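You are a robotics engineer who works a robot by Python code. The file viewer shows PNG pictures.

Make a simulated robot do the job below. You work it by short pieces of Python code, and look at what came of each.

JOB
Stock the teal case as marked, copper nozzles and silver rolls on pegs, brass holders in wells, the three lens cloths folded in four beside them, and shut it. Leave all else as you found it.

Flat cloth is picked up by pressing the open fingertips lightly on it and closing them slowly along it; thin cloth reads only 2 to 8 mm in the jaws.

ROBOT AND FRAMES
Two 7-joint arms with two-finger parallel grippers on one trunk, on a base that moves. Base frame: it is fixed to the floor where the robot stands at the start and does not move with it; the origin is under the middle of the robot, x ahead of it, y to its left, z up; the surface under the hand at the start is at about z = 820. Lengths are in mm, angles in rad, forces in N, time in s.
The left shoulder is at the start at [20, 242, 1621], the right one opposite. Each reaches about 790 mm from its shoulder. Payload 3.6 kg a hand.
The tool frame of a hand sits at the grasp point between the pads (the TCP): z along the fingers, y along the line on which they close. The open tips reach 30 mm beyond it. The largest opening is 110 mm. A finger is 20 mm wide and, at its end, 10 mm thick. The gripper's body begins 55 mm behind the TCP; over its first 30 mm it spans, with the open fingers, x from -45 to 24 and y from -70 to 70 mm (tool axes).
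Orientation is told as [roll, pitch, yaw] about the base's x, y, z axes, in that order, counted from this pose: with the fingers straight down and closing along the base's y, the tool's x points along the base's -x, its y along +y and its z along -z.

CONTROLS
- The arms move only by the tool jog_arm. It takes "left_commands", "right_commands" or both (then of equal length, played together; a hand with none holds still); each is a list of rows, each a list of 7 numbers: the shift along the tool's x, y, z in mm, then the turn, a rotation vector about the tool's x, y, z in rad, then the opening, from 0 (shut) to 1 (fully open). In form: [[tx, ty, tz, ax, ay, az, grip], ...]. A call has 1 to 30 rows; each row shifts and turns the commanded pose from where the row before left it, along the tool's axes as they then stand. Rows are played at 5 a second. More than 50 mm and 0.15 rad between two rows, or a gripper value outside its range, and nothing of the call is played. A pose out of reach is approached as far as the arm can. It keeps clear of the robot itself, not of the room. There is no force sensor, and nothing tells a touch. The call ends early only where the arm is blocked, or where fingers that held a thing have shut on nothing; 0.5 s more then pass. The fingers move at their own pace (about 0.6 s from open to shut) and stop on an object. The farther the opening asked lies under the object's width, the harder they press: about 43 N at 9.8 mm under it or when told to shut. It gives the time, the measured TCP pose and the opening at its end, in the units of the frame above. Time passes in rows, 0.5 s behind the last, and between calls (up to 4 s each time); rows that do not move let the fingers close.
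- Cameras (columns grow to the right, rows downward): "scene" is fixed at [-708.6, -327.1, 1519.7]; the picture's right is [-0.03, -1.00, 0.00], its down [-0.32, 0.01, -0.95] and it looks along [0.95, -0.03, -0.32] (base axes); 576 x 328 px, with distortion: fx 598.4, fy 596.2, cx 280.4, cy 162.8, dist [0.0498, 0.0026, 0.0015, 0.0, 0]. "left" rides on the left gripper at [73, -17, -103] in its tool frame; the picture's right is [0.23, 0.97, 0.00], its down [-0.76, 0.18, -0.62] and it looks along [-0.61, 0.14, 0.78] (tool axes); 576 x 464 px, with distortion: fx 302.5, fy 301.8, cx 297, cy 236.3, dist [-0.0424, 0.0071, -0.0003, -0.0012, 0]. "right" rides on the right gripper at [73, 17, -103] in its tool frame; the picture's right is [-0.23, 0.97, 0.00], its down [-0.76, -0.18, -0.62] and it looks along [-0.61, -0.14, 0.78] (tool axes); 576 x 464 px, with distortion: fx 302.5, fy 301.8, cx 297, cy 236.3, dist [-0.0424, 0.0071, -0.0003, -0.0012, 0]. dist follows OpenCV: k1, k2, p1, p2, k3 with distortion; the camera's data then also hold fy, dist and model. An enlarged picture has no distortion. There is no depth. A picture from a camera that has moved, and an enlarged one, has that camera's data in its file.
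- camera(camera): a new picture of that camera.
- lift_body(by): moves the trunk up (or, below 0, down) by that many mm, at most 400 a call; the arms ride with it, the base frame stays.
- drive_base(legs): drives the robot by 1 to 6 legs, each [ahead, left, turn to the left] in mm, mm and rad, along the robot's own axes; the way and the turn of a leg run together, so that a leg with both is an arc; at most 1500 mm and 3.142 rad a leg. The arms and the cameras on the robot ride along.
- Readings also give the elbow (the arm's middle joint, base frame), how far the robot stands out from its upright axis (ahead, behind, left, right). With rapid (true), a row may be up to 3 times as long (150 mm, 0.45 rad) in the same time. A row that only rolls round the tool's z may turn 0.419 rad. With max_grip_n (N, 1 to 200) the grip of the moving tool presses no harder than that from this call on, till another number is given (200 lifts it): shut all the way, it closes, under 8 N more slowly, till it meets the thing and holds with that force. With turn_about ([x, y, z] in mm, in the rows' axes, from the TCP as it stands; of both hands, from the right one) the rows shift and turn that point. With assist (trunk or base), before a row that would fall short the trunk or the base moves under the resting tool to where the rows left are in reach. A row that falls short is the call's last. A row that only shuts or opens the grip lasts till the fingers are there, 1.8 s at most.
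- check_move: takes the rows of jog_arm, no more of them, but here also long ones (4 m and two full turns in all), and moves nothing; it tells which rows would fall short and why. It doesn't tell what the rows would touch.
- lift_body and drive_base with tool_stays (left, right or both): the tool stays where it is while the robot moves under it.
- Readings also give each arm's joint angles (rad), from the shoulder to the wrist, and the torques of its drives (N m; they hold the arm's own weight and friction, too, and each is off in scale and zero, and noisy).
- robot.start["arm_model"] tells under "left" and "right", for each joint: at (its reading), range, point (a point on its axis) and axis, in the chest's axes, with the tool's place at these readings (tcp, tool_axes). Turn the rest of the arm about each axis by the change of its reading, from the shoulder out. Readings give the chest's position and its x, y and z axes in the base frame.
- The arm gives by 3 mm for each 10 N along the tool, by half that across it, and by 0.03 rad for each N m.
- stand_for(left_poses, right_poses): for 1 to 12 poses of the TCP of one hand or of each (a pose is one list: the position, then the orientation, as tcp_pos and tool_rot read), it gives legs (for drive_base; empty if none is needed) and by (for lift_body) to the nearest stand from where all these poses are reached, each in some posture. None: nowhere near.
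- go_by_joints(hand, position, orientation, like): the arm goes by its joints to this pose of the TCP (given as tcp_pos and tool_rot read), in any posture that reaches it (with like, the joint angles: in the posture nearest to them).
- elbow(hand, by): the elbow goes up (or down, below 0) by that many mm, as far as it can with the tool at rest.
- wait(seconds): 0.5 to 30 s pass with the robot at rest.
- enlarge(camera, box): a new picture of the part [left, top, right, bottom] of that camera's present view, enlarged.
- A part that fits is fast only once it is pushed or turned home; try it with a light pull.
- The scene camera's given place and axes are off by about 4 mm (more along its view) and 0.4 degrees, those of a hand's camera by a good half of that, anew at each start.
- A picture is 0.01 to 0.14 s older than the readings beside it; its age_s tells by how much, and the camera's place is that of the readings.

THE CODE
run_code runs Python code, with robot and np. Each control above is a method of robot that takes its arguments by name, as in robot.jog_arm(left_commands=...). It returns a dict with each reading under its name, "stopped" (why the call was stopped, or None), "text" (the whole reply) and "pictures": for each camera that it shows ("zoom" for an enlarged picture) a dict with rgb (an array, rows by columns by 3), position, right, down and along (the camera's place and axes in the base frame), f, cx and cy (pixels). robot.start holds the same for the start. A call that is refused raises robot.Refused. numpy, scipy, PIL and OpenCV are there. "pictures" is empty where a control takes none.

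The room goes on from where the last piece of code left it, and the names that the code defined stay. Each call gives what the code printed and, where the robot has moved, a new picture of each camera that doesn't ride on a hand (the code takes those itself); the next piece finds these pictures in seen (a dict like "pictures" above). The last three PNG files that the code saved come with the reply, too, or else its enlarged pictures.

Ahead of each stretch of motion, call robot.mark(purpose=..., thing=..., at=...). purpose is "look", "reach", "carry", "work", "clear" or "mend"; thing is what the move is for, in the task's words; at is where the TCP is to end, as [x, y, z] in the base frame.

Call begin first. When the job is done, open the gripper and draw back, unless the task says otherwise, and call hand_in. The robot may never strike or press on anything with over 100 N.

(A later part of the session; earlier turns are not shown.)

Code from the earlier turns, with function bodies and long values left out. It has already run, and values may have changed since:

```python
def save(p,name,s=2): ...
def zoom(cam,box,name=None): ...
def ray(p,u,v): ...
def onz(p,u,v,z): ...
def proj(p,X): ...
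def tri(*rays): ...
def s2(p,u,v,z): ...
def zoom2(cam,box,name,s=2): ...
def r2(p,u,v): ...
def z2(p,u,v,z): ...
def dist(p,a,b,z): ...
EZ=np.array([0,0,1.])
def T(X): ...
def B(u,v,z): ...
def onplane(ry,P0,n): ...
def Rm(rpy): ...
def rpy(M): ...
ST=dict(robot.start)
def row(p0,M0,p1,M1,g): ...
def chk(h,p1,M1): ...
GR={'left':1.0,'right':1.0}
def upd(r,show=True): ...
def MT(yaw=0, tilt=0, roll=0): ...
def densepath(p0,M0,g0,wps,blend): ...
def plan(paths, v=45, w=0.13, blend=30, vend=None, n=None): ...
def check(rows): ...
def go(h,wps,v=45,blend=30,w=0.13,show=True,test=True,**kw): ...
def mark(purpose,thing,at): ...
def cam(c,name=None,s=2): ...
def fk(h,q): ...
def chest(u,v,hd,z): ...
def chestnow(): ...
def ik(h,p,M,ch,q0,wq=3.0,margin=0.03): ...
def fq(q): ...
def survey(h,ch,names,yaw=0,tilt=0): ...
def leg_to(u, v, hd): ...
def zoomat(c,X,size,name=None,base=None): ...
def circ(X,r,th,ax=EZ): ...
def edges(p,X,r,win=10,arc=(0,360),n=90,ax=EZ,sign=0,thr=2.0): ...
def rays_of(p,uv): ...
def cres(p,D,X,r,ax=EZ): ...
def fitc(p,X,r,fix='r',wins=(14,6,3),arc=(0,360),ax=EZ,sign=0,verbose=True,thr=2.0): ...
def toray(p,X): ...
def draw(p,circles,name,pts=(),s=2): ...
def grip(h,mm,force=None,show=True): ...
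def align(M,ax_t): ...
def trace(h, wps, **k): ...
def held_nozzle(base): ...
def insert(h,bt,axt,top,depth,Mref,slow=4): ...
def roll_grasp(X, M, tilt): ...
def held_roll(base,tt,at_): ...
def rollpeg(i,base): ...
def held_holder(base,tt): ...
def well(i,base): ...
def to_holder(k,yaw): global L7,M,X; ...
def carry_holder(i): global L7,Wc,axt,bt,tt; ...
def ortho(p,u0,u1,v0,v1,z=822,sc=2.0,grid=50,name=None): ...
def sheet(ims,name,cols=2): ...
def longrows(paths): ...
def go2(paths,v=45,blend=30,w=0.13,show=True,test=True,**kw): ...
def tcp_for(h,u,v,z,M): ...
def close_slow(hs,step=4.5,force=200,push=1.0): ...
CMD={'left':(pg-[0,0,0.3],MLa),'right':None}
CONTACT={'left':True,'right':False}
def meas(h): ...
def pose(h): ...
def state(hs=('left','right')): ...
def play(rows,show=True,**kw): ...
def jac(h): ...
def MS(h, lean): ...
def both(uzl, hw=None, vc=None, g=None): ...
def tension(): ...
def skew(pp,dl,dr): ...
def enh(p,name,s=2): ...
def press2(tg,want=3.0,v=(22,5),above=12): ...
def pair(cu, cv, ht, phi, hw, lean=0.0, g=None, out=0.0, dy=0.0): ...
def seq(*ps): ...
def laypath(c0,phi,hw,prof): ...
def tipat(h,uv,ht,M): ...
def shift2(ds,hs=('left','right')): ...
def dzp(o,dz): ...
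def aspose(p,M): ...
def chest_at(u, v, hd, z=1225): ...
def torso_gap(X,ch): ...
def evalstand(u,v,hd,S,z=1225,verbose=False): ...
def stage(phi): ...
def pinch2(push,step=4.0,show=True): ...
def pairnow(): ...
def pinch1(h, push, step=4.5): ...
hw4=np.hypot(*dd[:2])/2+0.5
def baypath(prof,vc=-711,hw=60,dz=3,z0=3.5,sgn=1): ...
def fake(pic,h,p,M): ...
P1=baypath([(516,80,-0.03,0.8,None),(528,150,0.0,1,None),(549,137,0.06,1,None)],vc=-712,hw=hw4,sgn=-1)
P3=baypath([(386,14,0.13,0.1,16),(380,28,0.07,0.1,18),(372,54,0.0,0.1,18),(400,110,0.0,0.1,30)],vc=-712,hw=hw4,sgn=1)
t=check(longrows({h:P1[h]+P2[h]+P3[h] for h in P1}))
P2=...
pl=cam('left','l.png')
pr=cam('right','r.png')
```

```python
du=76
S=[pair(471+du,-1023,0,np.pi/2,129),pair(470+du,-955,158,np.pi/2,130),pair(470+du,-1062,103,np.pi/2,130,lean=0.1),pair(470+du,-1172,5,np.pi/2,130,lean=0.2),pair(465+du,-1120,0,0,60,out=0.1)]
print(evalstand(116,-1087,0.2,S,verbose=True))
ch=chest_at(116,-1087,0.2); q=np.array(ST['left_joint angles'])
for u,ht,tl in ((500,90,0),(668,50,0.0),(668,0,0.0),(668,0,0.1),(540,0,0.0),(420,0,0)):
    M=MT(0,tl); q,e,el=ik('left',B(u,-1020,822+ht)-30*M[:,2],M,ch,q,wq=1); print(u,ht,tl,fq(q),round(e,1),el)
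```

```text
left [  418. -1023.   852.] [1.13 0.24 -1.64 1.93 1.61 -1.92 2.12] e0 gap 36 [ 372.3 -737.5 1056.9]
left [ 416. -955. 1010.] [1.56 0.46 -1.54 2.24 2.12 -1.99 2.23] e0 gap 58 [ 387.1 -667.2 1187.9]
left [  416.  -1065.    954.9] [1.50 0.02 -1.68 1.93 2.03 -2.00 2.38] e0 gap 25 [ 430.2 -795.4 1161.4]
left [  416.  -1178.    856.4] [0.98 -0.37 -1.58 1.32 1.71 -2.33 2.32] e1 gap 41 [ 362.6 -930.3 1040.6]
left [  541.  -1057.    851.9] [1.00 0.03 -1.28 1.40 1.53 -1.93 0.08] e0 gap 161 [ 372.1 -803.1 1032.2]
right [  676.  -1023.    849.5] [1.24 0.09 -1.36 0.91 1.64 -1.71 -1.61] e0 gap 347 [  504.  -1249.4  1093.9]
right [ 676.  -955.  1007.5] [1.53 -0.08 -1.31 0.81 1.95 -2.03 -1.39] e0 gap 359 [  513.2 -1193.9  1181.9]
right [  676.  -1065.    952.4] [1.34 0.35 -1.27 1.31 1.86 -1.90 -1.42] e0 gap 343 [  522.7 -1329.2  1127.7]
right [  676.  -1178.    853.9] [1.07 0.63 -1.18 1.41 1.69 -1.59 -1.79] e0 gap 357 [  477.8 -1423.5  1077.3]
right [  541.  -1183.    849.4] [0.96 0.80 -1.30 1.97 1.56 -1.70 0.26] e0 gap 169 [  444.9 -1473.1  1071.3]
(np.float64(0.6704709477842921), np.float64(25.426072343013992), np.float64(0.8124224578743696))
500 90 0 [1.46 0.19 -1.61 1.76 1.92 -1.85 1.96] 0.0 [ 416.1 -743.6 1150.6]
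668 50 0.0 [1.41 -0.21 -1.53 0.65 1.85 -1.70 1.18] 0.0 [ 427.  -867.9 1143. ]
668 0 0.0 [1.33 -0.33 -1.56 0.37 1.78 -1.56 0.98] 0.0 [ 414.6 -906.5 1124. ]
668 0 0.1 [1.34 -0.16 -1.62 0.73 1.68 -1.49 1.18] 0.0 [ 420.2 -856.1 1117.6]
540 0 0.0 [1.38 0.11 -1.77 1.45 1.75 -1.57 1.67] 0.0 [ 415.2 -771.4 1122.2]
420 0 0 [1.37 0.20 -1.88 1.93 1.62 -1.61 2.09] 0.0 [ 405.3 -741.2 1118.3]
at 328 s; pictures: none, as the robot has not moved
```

```python
lg=leg_to(118,-1087,0.2); print(lg)
mark('reach','pink lens cloth',B(668,-1020,900))
r=robot.drive_base(legs=[lg]); upd(r); print(r['stopped'])
Ms=MT(0,0.1)
P={'left':[(B(530,-990,945),MT(-0.8,0.05),70/110),(B(668,-1020,822+55)-30*Ms[:,2],Ms,1.0)],
   'right':[(B(480,-1165,960),MT(np.radians(112)),34/110),(B(560,-1225,945),MT(np.radians(135)),38/110)]}
t=check(plan(P,v=45,w=0.145,blend=40)); print(t); trace('left',P['left']); trace('right',P['right'])
```

```text
[-33.52358637489889, -310.74637067456223, 0.005000000000000011]
left T [ 433.1 -962.4  964.4] rpy ['-0.005', '-0.098', '-1.569'] open 30.6 lag [  30.1 -312.4   -0.7] elbowT [ 368.5 -663.9 1115.1] q [1.29 0.49 -1.41 2.19 1.95 -2.01 0.54]
right T [  427.2 -1086.1   963.1] rpy ['0.004', '-0.099', '1.576'] open 29.7 lag [  30.2 -312.2   -0.1] elbowT [  515.3 -1378.3  1120.1] q [1.31 0.50 -1.49 2.31 1.88 -1.99 1.05]
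t 330.3 baseT [  121.  -1091.4] hd 0.195 chestT [  159.6 -1078.6  1224.9]
None
every row is in reach
   [ 530. -990.  945.] [1.35 0.29 -1.46 1.76 1.87 -1.94 1.07] err 0 [ 403.5 -719.8 1124.9]
   [  665.  -1020.    906.9] [1.37 -0.08 -1.46 0.94 1.68 -1.70 1.34] err 0 [ 429.2 -831.  1129.4]
   [  480. -1165.   960.] [1.27 0.75 -1.39 2.29 1.97 -2.08 0.45] err 0 [  489.  -1453.3  1126.1]
   [  560. -1225.   945.] [1.14 0.90 -1.21 2.08 1.92 -2.04 -0.37] err 0 [  458.4 -1495.6  1119.7]
at 330 s; pictures: scene
```

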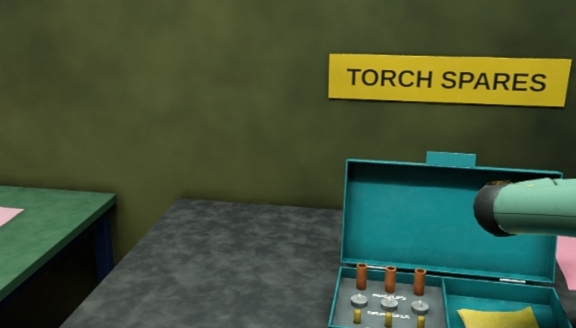

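```python
go2(P,v=45,w=0.145,blend=40)
pl=cam('left','l.png'); pr=cam('right','r.png')
sheet([ortho(pl,560,960,-1230,-810,sc=1.4),ortho(pr,560,960,-1230,-810,sc=1.4)],'c.png')
```

```text
left T [  664.8 -1019.3   906.5] rpy ['-0.000', '-0.094', '0.001'] open 109.7 lag [-0.2  0.7 -0.4] elbowT [ 428.7 -830.7 1127.1] q [1.36 -0.08 -1.44 0.94 1.68 -1.72 1.35]
right T [  559.9 -1224.8   945.2] rpy ['-0.005', '0.002', '2.356'] open 38.6 lag [-0.1  0.2  0.2] elbowT [  458.3 -1495.1  1120. ] q [1.14 0.90 -1.21 2.09 1.92 -2.04 -0.36]
t 333.2 baseT [  120.9 -1091.1] hd 0.196 chestT [  159.7 -1078.2  1224.6]
at 333 s; pictures: scene, l.png, r.png, c.png
```

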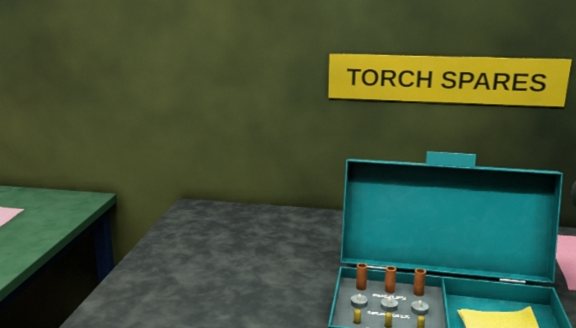

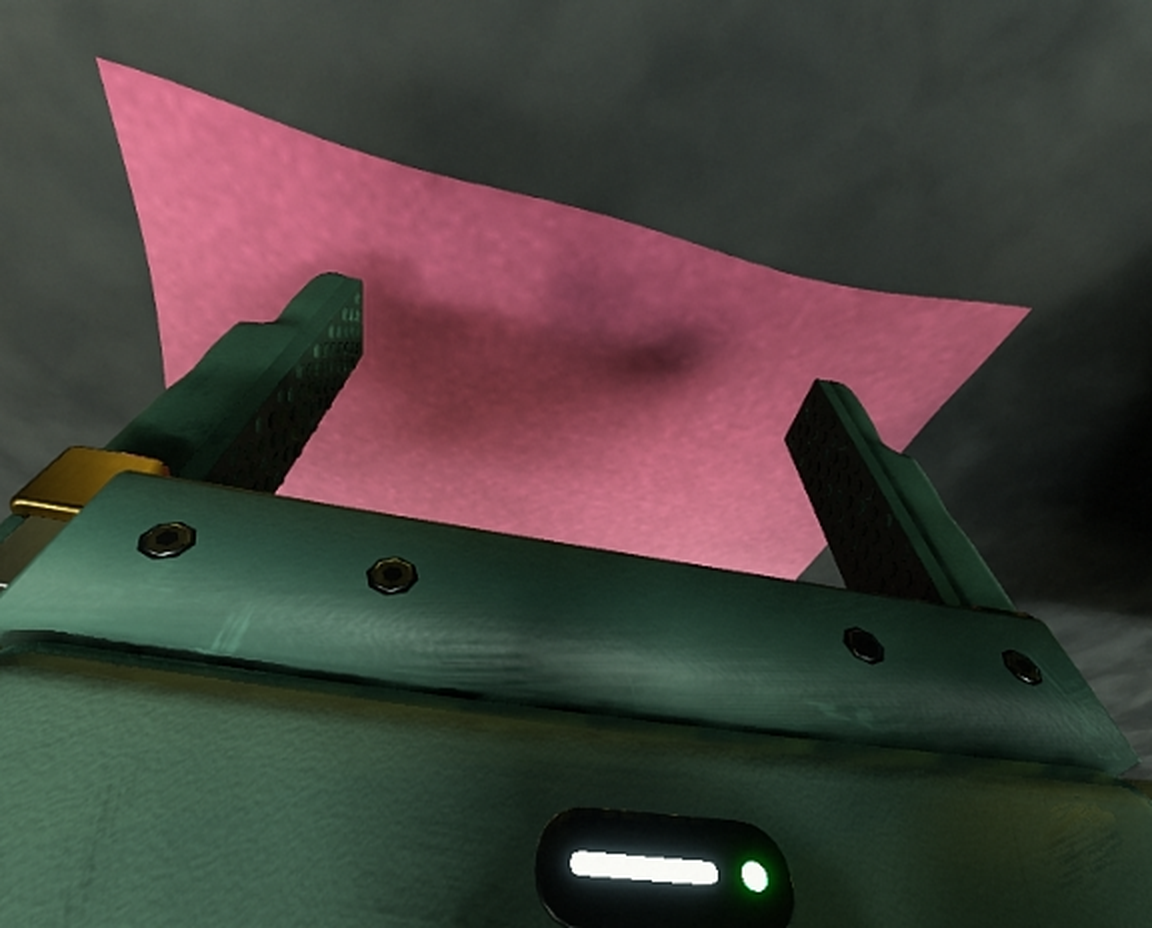

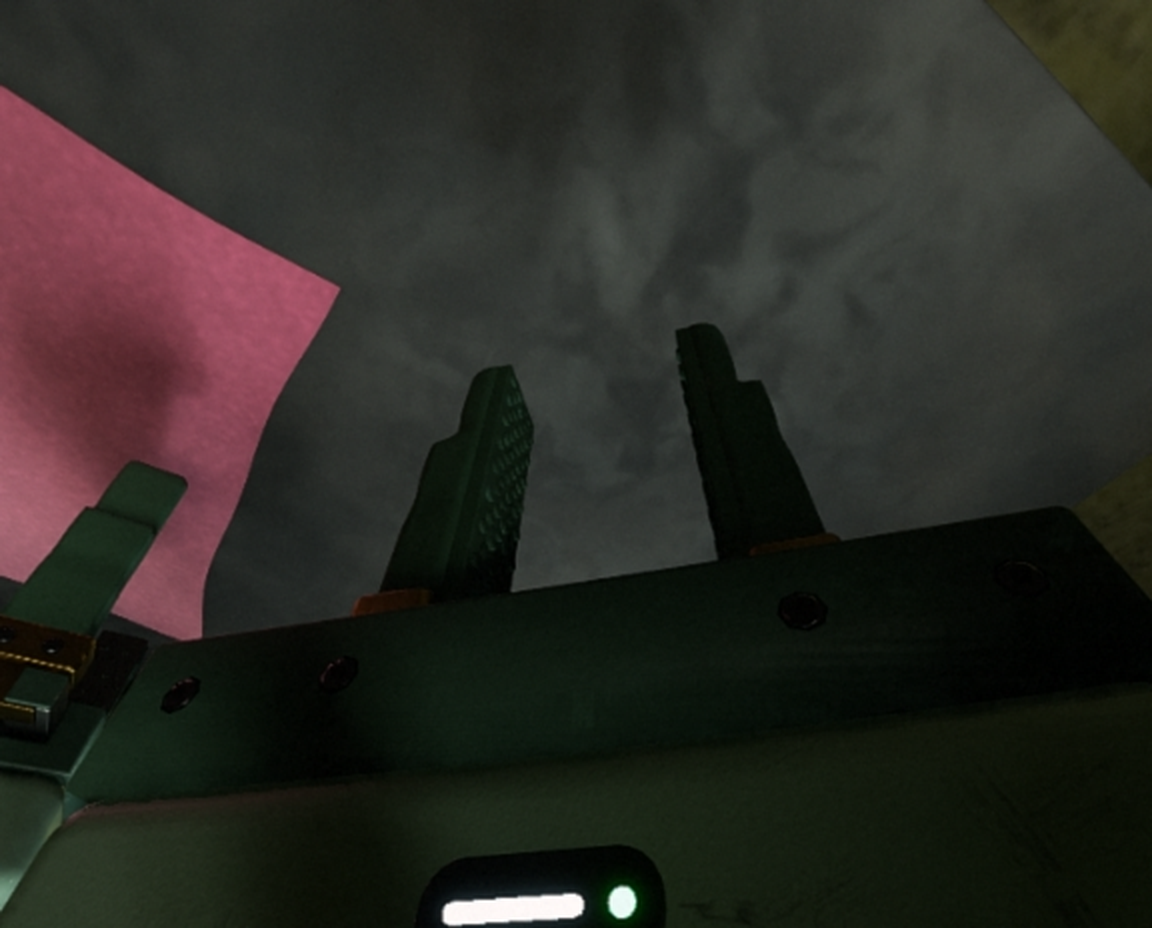

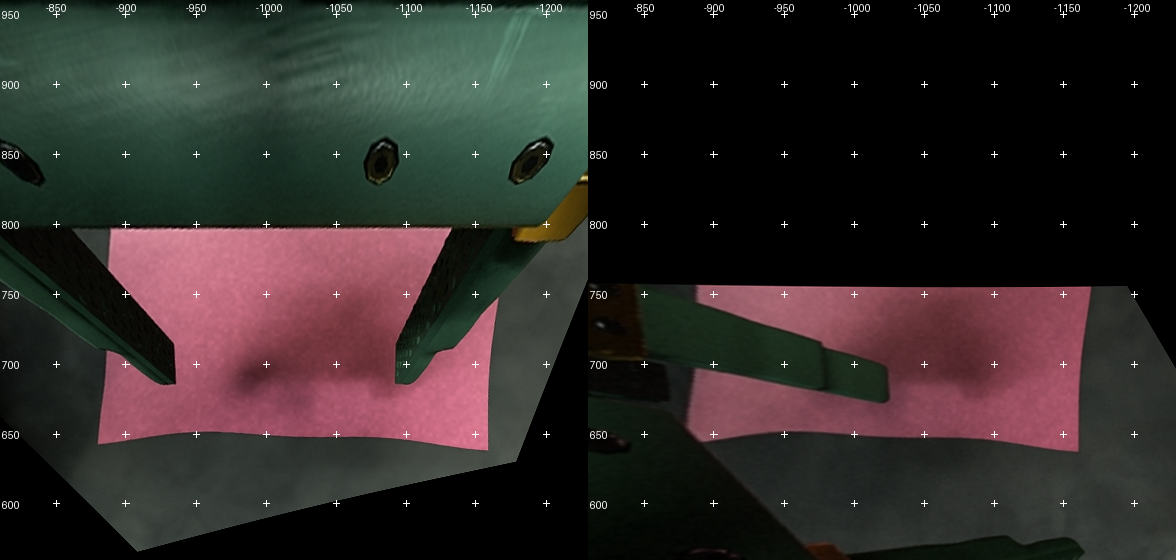

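```python
p0=tipat('left',(667,-1024),-0.3,Ms)
mark('reach','pink lens cloth',p0)
go('left',[(p0+[0,0,12],Ms,1.0),(p0,Ms,1.0)],v=[26,5],blend=3)
CONTACT['left']=True
lag=meas('left')[0][2]-CMD['left'][0][2]; dzc=float(np.clip(lag-2.3,-2,2)); print(lag,dzc)
M0=MT(0,0.0)
p1=tipat('left',(545,-1024),-0.8+dzc,MT(0,0.05))
mark('carry','pink lens cloth',p1)
go('left',[(p0+[0,0,dzc],Ms,1.0),(p1,MT(0,0.05),1.0)],v=[5,24],blend=0)
pl=cam('left','l.png'); pr=cam('right','r.png')
```

```text
left T [  667.1 -1023.2   854. ] rpy ['-0.002', '-0.101', '0.001'] open 109.7 lag [ 0.5 -0.2  2.4] elbowT [ 419.9 -855.5 1103.8] q [1.27 -0.15 -1.46 0.76 1.56 -1.58 1.21]
t 334.7 baseT [  120.9 -1091.1] hd 0.196 chestT [  159.2 -1078.   1224.6]
2.4498750416591974 0.14987504165919763
left T [  547.5 -1023.3   854. ] rpy ['-0.004', '-0.057', '0.002'] open 109.7 lag [ 1.4 -0.3  2.7] elbowT [ 401.9 -769.5 1082. ] q [1.22 0.13 -1.56 1.49 1.60 -1.76 1.72]
t 336.5 baseT [  120.9 -1091.1] hd 0.196 chestT [  159.7 -1078.1  1224.5]
at 336 s; pictures: scene, l.png, r.png
```

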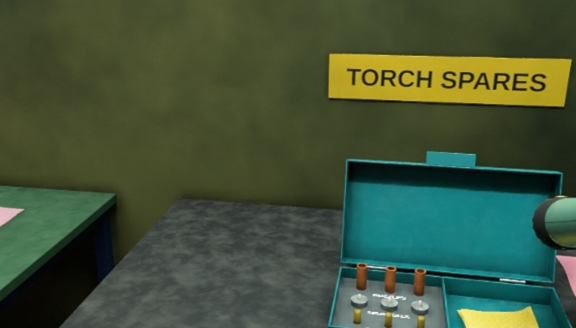

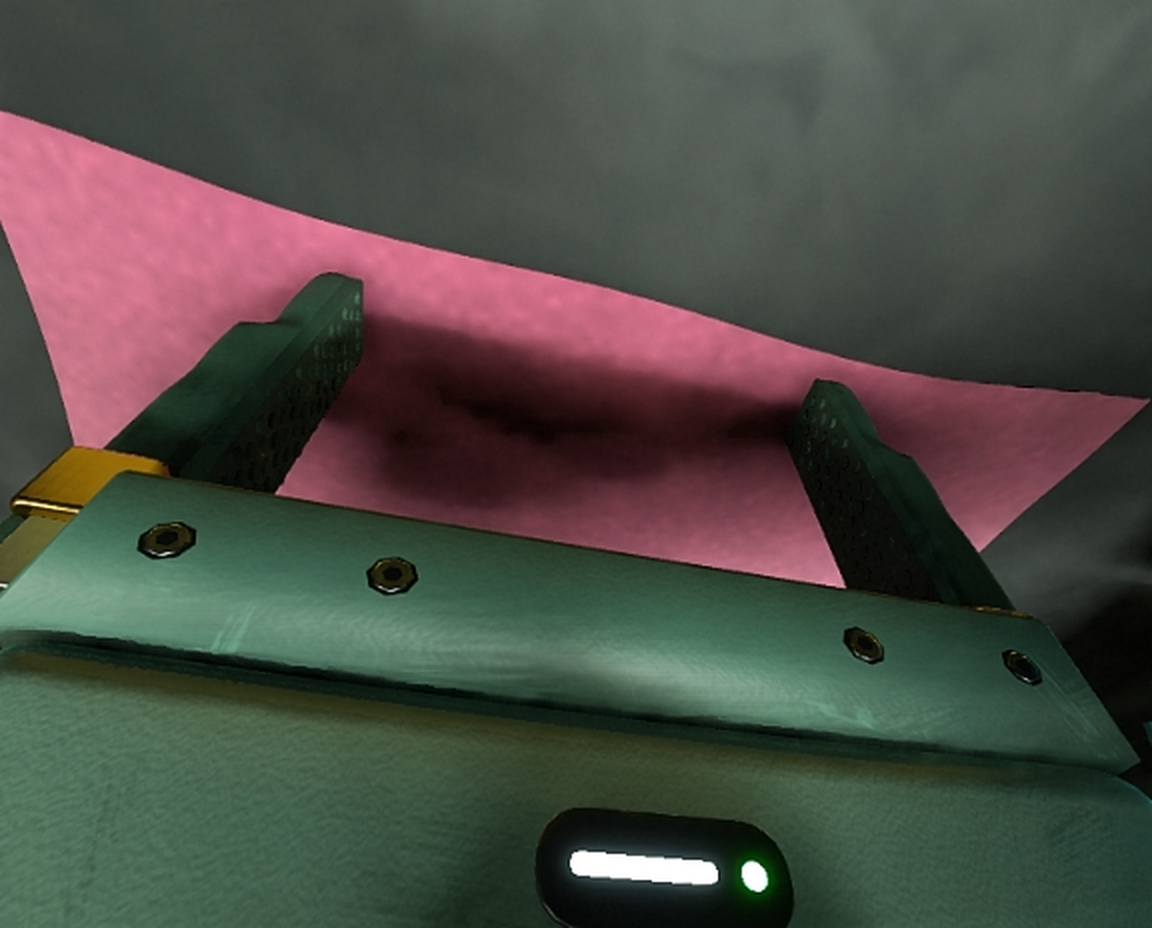

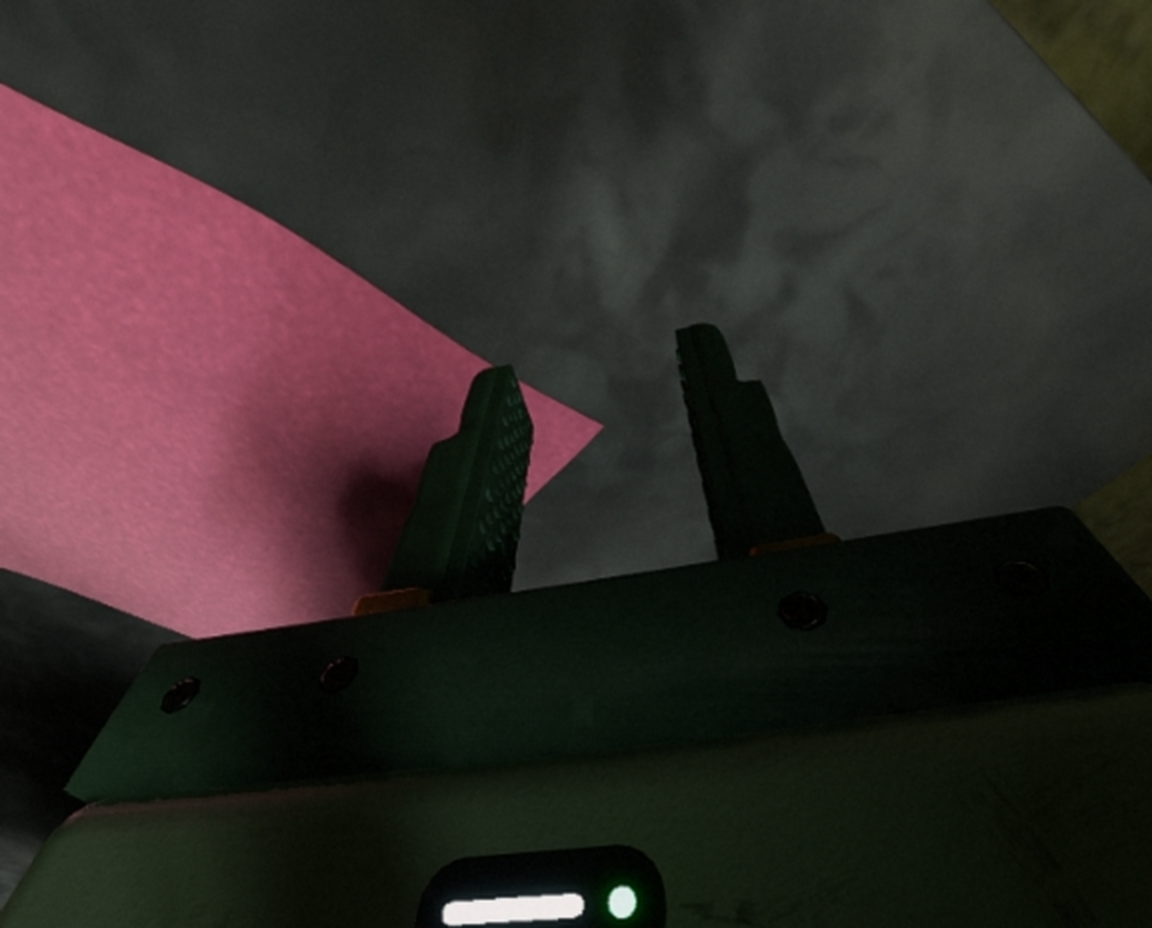

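```python
p2=tipat('left',(427,-1024),-0.6,M0)
py=np.radians(88); H=pair(550,-1024,45,py,130,g=37)
P={'left':[(p2,M0,1.0),(p2+[0,0,14],M0,1.0),H['left']],
   'right':[(B(640,-1140,930),MT(np.radians(160)),37/110),(B(655,-1110,922),MT(np.radians(167)),37/110),(H['right'][0]+[0,0,12],H['right'][1],37/110)]}
t=check(plan(P,v=[24,30,30],blend=2)); print(t)
if 'every row' in t:
    mark('carry','pink lens cloth',p2)
    go2(P,v=[24,30,30],blend=2)
    CONTACT['left']=False
    pl=cam('left','l.png'); pr=cam('right','r.png')
    sheet([ortho(pl,360,760,-1230,-810,sc=1.4),ortho(pr,360,760,-1230,-810,sc=1.4)],'c.png')
```

```text
every row is in reach
left T [  420.2 -1019.1   895.7] rpy ['-0.003', '-0.010', '-0.035'] open 36.8 lag [ 0.1  0.3 -1.3] elbowT [ 399.3 -729.8 1103.9] q [1.30 0.26 -1.69 2.03 1.73 -1.88 2.17]
right T [  679.7 -1028.4   905.7] rpy ['0.005', '-0.007', '3.107'] open 38.6 lag [-0.2  0.1 -0.8] elbowT [  508.5 -1259.7  1094. ] q [1.23 0.11 -1.14 1.04 1.66 -2.01 -1.42]
t 338.9 baseT [  120.9 -1091.1] hd 0.196 chestT [  159.7 -1078.1  1224.7]
at 339 s; pictures: scene, l.png, r.png, c.png
```

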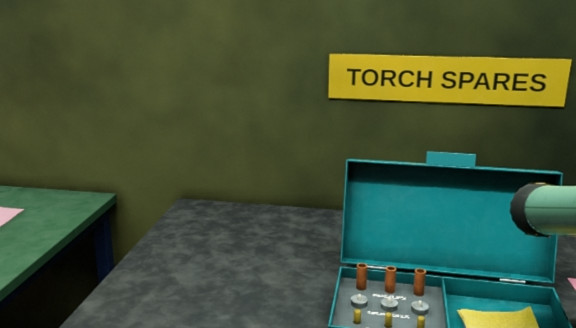

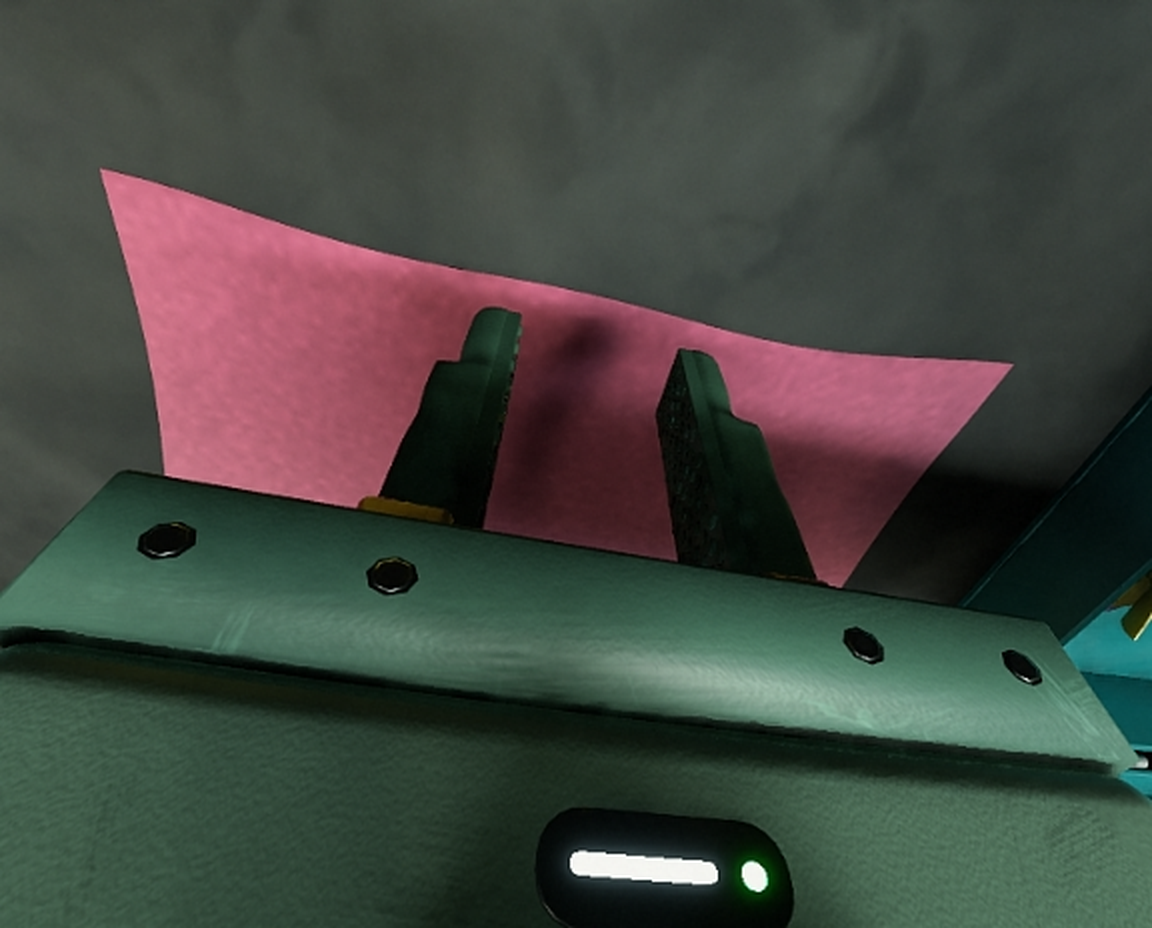

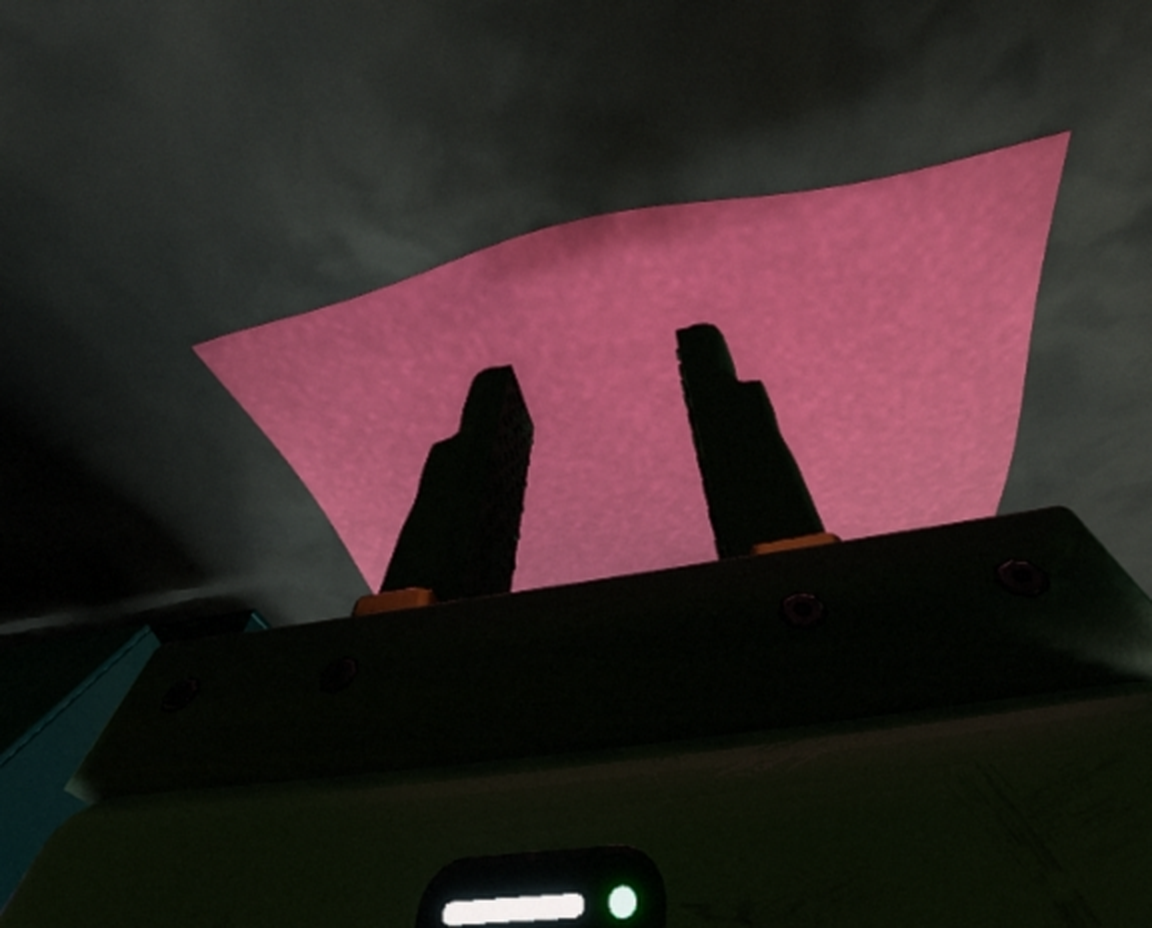

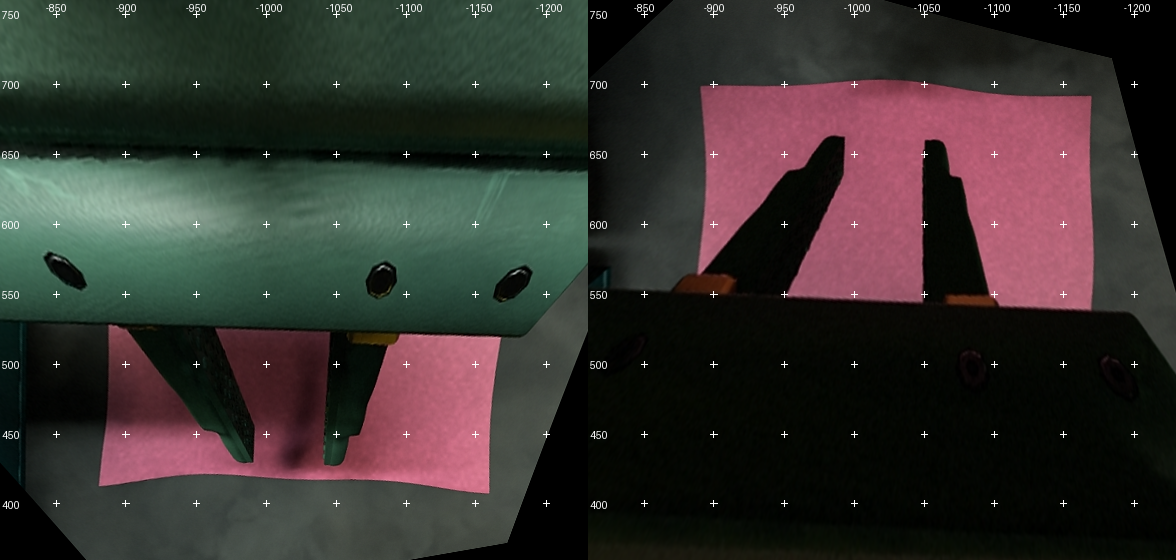

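```python
n1=T(z2(pl,100,168,821)); n2=T(z2(pl,1014,364,821)); nm=T(z2(pl,600,296,821))
f1=T(z2(pr,1071,131,821)); f2=T(z2(pr,192,348,821)); fm=T(z2(pr,595,215,821))
print(n1,n2,nm,(n1+n2)/2,np.linalg.norm(n1-n2)); print(f1,f2,fm,(f1+f2)/2,np.linalg.norm(f1-f2))
def pinch2(push,step=5.2):
    hs=list(push); k=max(2,int(max(GR[h] for h in hs)*110//step)); rows={}
    for h in hs:
        p,M=pose(h); up=M.T@EZ; g0=GR[h]
        rows[h]=[list(map(float,-push[h]*up))+[0,0,0,float(g0)]]+[list(map(float,(-0.25 if i%2==0 else 0.2)*up))+[0,0,0,float(g0*(1-(i+1)/k))] for i in range(k)]+[[0,0,0,0,0,0,0.]]
    t0=ST['t']; play(rows); print('took',ST['t']-t0)
PP=pair(550,-1024,0,py,130)
tg={'left':(tipat('left',(nm[0]+12,(n1[1]+n2[1])/2+1.0),-1.3,PP['left'][1]),PP['left'][1],37/110),'right':(tipat('right',(fm[0]-12.5,(f1[1]+f2[1])/2+1.0),-1.7,PP['right'][1]),PP['right'][1],37/110)}
mark('reach','pink lens cloth',tg['left'][0])
push=press2(tg,want=2.7,v=(26,5)); print(push)
pinch2(push)
pl=cam('left','l.png'); pr=cam('right','r.png')
```

```text
[  407.8 -1160.    821. ] [ 413.1 -879.6  821. ] [  418.1 -1018.8   821. ] [  410.4 -1019.8   821. ] 280.47584569001
[  690.9 -1170.5   821. ] [ 697.5 -889.5  821. ] [  702.4 -1034.5   821. ] [  694.2 -1030.    821. ] 281.1037834192501
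left T [  432.3 -1017.9   853.4] rpy ['0.000', '-0.002', '-0.033'] open 36.8 lag [-0.5 -0.   2.7] elbowT [ 388.2 -734.5 1078. ] q [1.21 0.25 -1.70 1.91 1.62 -1.81 2.04]
right T [  691.6 -1025.9   850.1] rpy ['-0.005', '0.002', '3.108'] open 36.6 lag [0.2 1.  2.3] elbowT [  496.4 -1237.   1081.1] q [1.18 0.02 -1.14 0.81 1.49 -1.79 -1.65]
t 340.7 baseT [  120.9 -1091.1] hd 0.196 chestT [  159.  -1077.8  1224.8]
lag {'left': np.float64(2.699999999999932), 'right': np.float64(2.300000000000068)}
{'left': 6.838973831690964e-14, 'right': 0.39999999999993197}
left T [  432.8 -1017.9   853.3] rpy ['-0.000', '0.005', '-0.038'] open 1.8 lag [ 0.1 -0.   3. ] elbowT [ 385.8 -733.8 1073.9] q [1.20 0.25 -1.69 1.90 1.63 -1.83 2.03]
right T [  691.9 -1025.9   850.1] rpy ['-0.007', '0.005', '3.112'] open 2.1 lag [0.4 0.9 3.1] elbowT [  496.2 -1237.   1079.9] q [1.18 0.03 -1.14 0.82 1.49 -1.79 -1.65]
t 358.1 baseT [  120.9 -1091.1] hd 0.196 chestT [  158.9 -1078.1  1224.8]
took 17.400000000000034
at 358 s; pictures: scene, l.png, r.png
```

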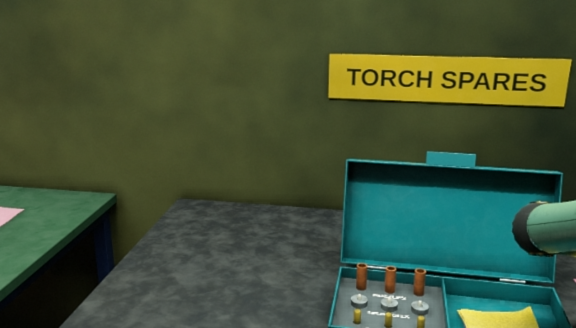

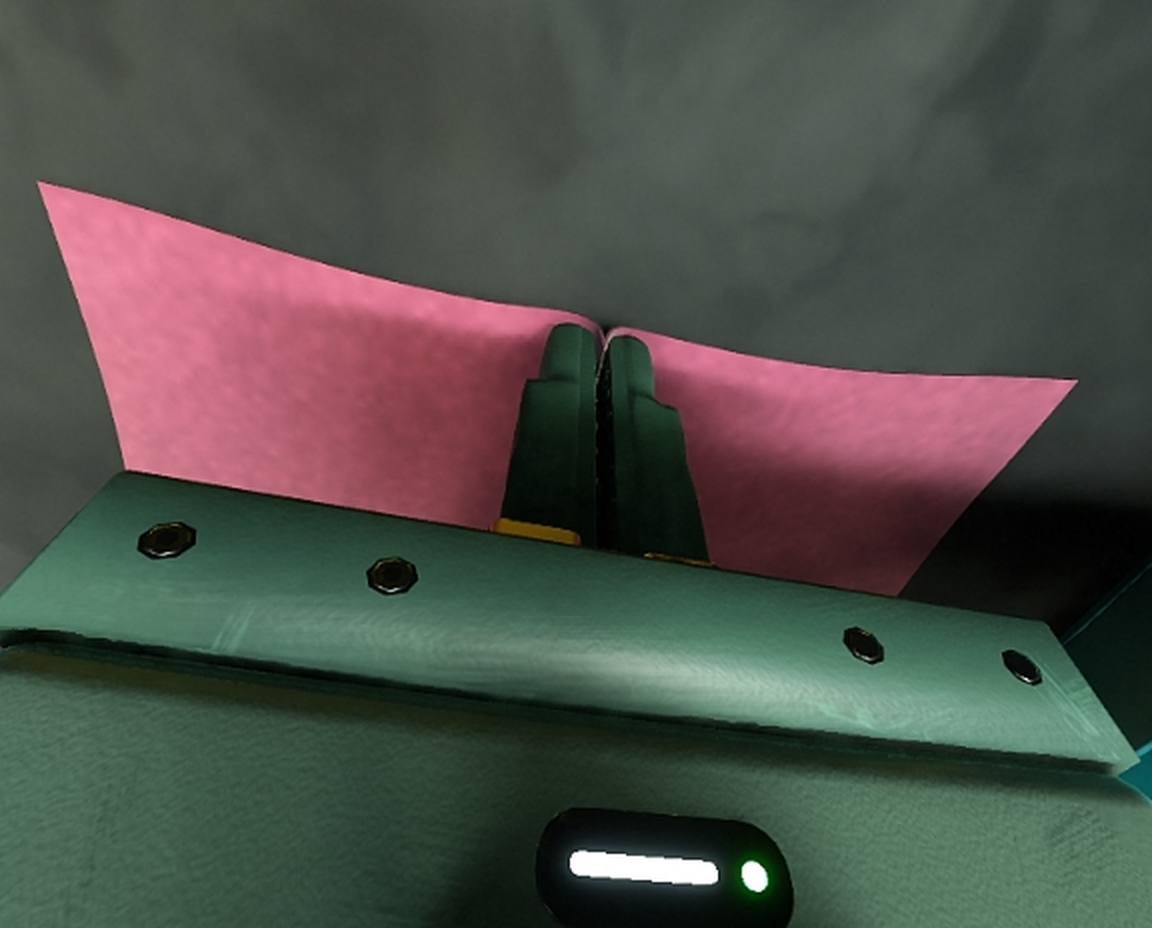

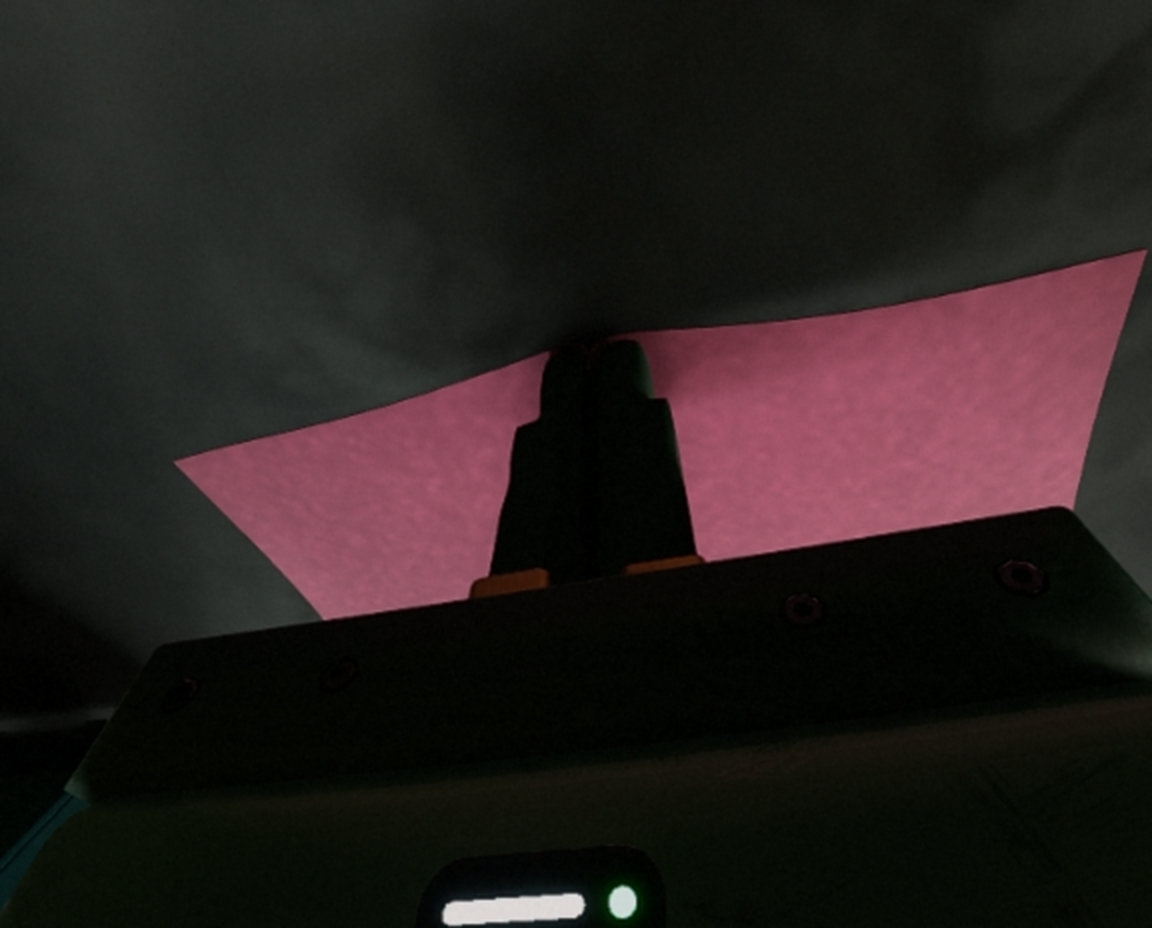

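```python
cc,py,hwy=pairnow(); print(cc,np.degrees(py),hwy)
hwy+=0.7; U=555
P=seq(pair(cc[0],cc[1],70,py,hwy,dy=-0.005),pair(cc[0]-3,-1008,142,py,hwy),pair(U,-952,158,np.pi/2,hwy))
P2=seq(pair(U,-976,140,np.pi/2,hwy,lean=0.02),pair(U,-1061,103,np.pi/2,hwy,lean=0.1),pair(U,-1125,48,np.pi/2,hwy,lean=0.18),pair(U,-1172,5,np.pi/2,hwy,lean=0.2))
t=check(longrows({h:P[h]+P2[h] for h in P})); print(t)
if 'every row' in t:
    mark('work','fold pink lens cloth',P2['left'][-1][0])
    go2(P,v=[28,35,30],blend=25)
    CONTACT['left']=CONTACT['right']=False
    a=zoom2('left',[220,70,380,199],'a.png')
    if ST['left_opening']>0.8 and ST['right_opening']>0.8:
        go2(P2,v=28,blend=30)
        pl=cam('left','l.png'); pr=cam('right','r.png')
```

```text
[  562.1 -1022.4   818.7] 88.0153328794664 129.45097412197234
every row is in reach
left T [ 425.3 -951.8 1010.9] rpy ['0.003', '0.007', '-0.004'] open 1.8 lag [0.5 0.2 0.9] elbowT [ 390.1 -665.4 1195.9] q [1.59 0.47 -1.56 2.23 2.13 -1.96 2.18]
right T [ 684.9 -952.5 1008.1] rpy ['-0.002', '0.005', '3.142'] open 2.1 lag [-0.2 -0.5  0.6] elbowT [  505.1 -1179.5  1167. ] q [1.45 -0.15 -1.08 0.74 1.76 -2.15 -1.41]
t 360.2 baseT [  120.9 -1091.1] hd 0.195 chestT [  159.7 -1077.9  1225.5]
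left T [  426.  -1178.8   856.3] rpy ['0.199', '-0.002', '0.005'] open 1.8 lag [ 1.2 -0.8 -0.1] elbowT [ 403.7 -934.9 1105.9] q [1.27 -0.41 -1.84 1.30 1.86 -1.93 2.22]
right T [  685.  -1177.8   853.3] rpy ['-0.196', '-0.004', '3.141'] open 2.1 lag [-0.1  0.1 -0.6] elbowT [  465.7 -1403.5  1043.1] q [0.92 0.53 -0.89 1.36 1.60 -1.80 -1.79]
t 363.0 baseT [  120.9 -1091.1] hd 0.196 chestT [  159.8 -1078.2  1225.3]
at 363 s; pictures: scene, a.png, l.png, r.png
```

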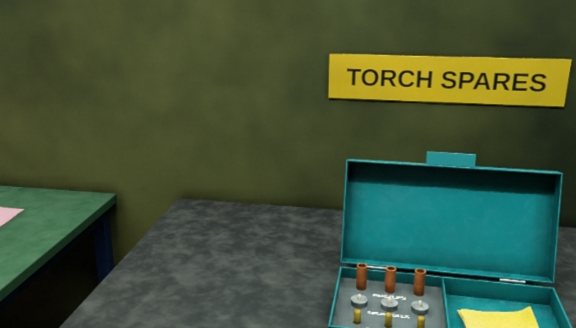

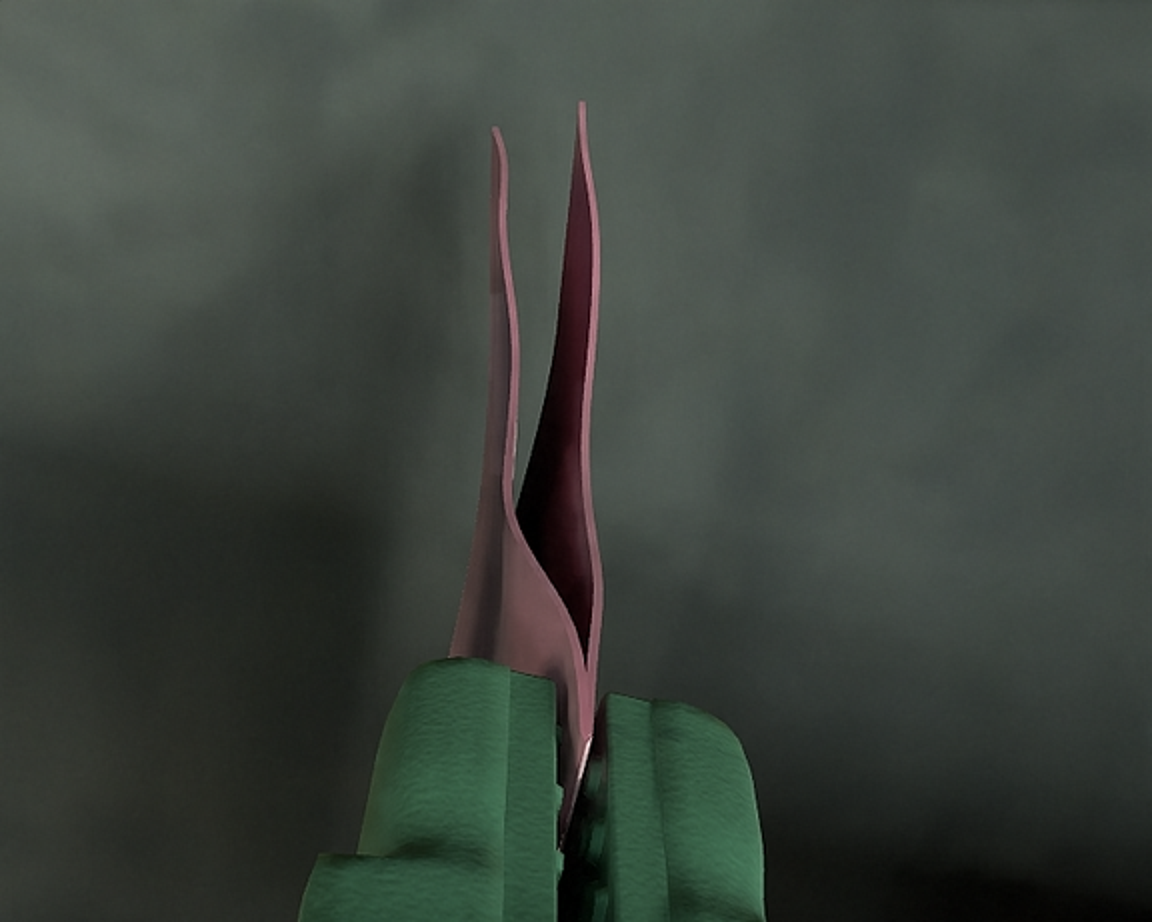

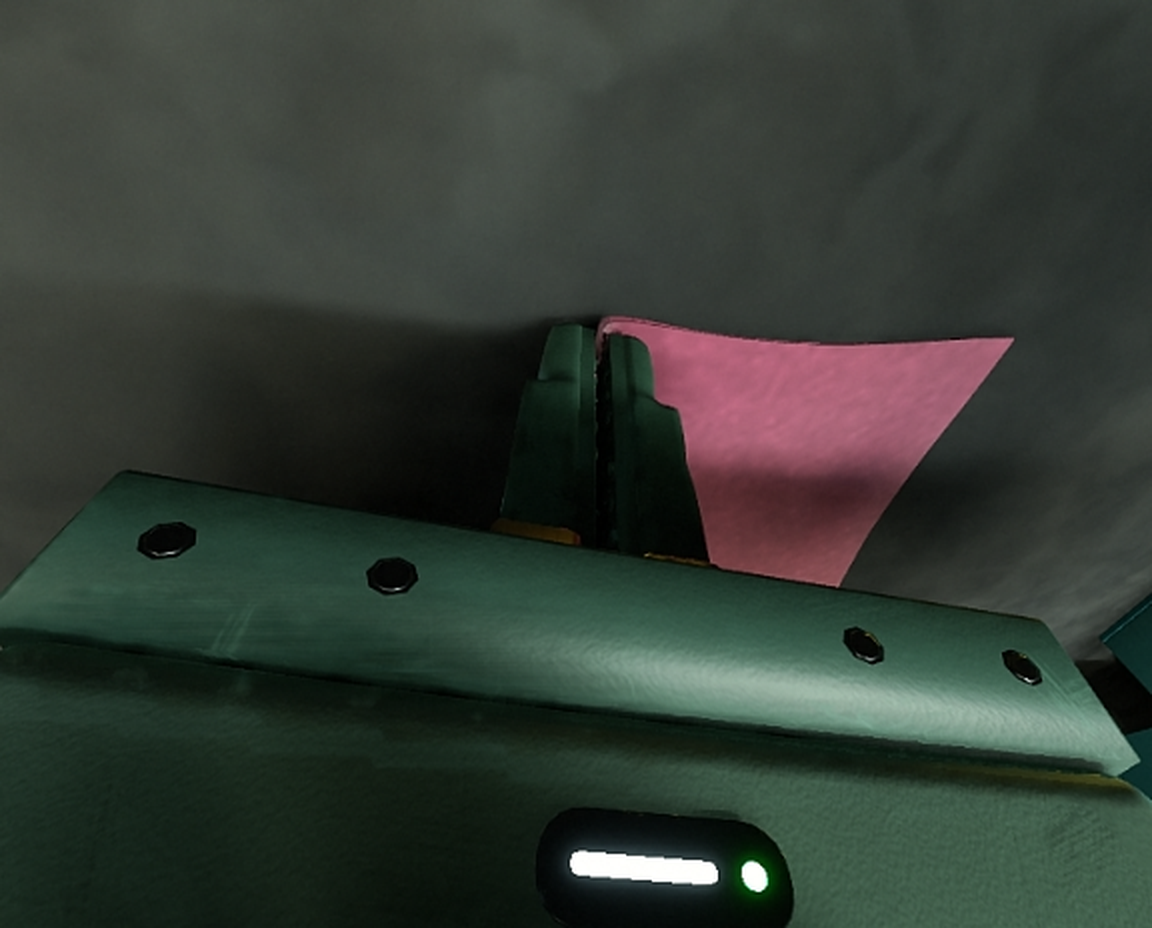

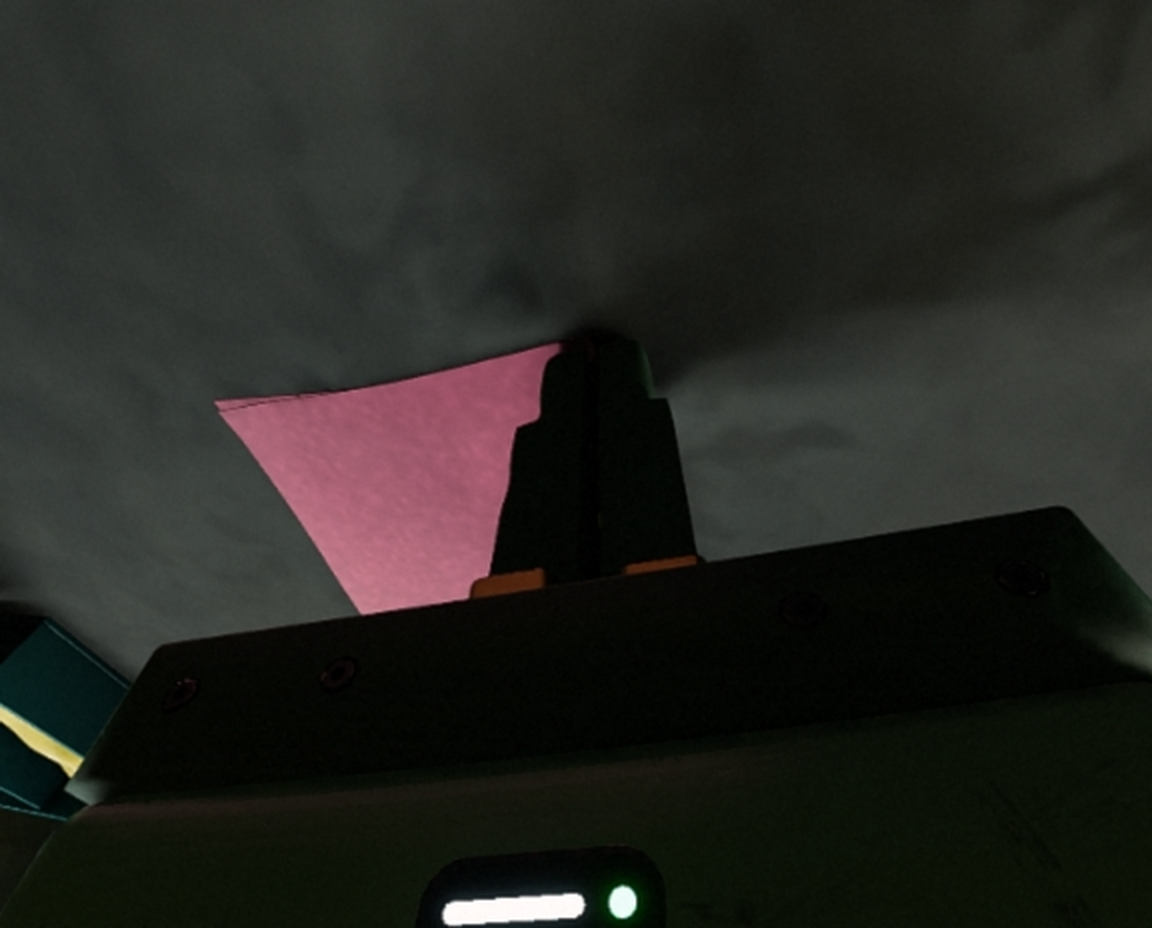

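```python
P=seq(pair(U,-1172,8,np.pi/2,hwy,lean=0.15,g=20),pair(U,-1176,28,np.pi/2,hwy,lean=0.05,g=24),pair(U-2,-1140,70,np.radians(48),95,g=34,out=0.05),pair(U-6,-1111,45,np.radians(2),61,g=36,out=0.1))
t=check(plan(P,v=[10,16,45,45],w=0.145,blend=10)); print(t)
if 'every row' in t:
    mark('reach','pink lens cloth',P['left'][-1][0])
    go2(P,v=[10,16,45,45],w=0.145,blend=10)
    pl=cam('left','l.png'); pr=cam('right','r.png')
    sheet([ortho(pl,360,740,-1250,-990,sc=2),ortho(pr,360,740,-1250,-990,sc=2)],'c.png')
```

```text
every row is in reach
left T [  547.5 -1047.    897.1] rpy ['0.002', '-0.099', '-1.538'] open 33.8 lag [0.7 0.1 0.2] elbowT [ 403.  -776.1 1083.1] q [1.21 0.11 -1.42 1.51 1.72 -1.86 0.20]
right T [  551.1 -1175.1   894.1] rpy ['-0.003', '-0.108', '1.607'] open 34.0 lag [-0.1 -0.2 -0.3] elbowT [  453.  -1467.7  1073.9] q [0.98 0.78 -1.18 2.01 1.70 -1.88 0.31]
t 366.4 baseT [  120.9 -1091.1] hd 0.196 chestT [  159.8 -1078.2  1225. ]
at 366 s; pictures: scene, l.png, r.png, c.png
```

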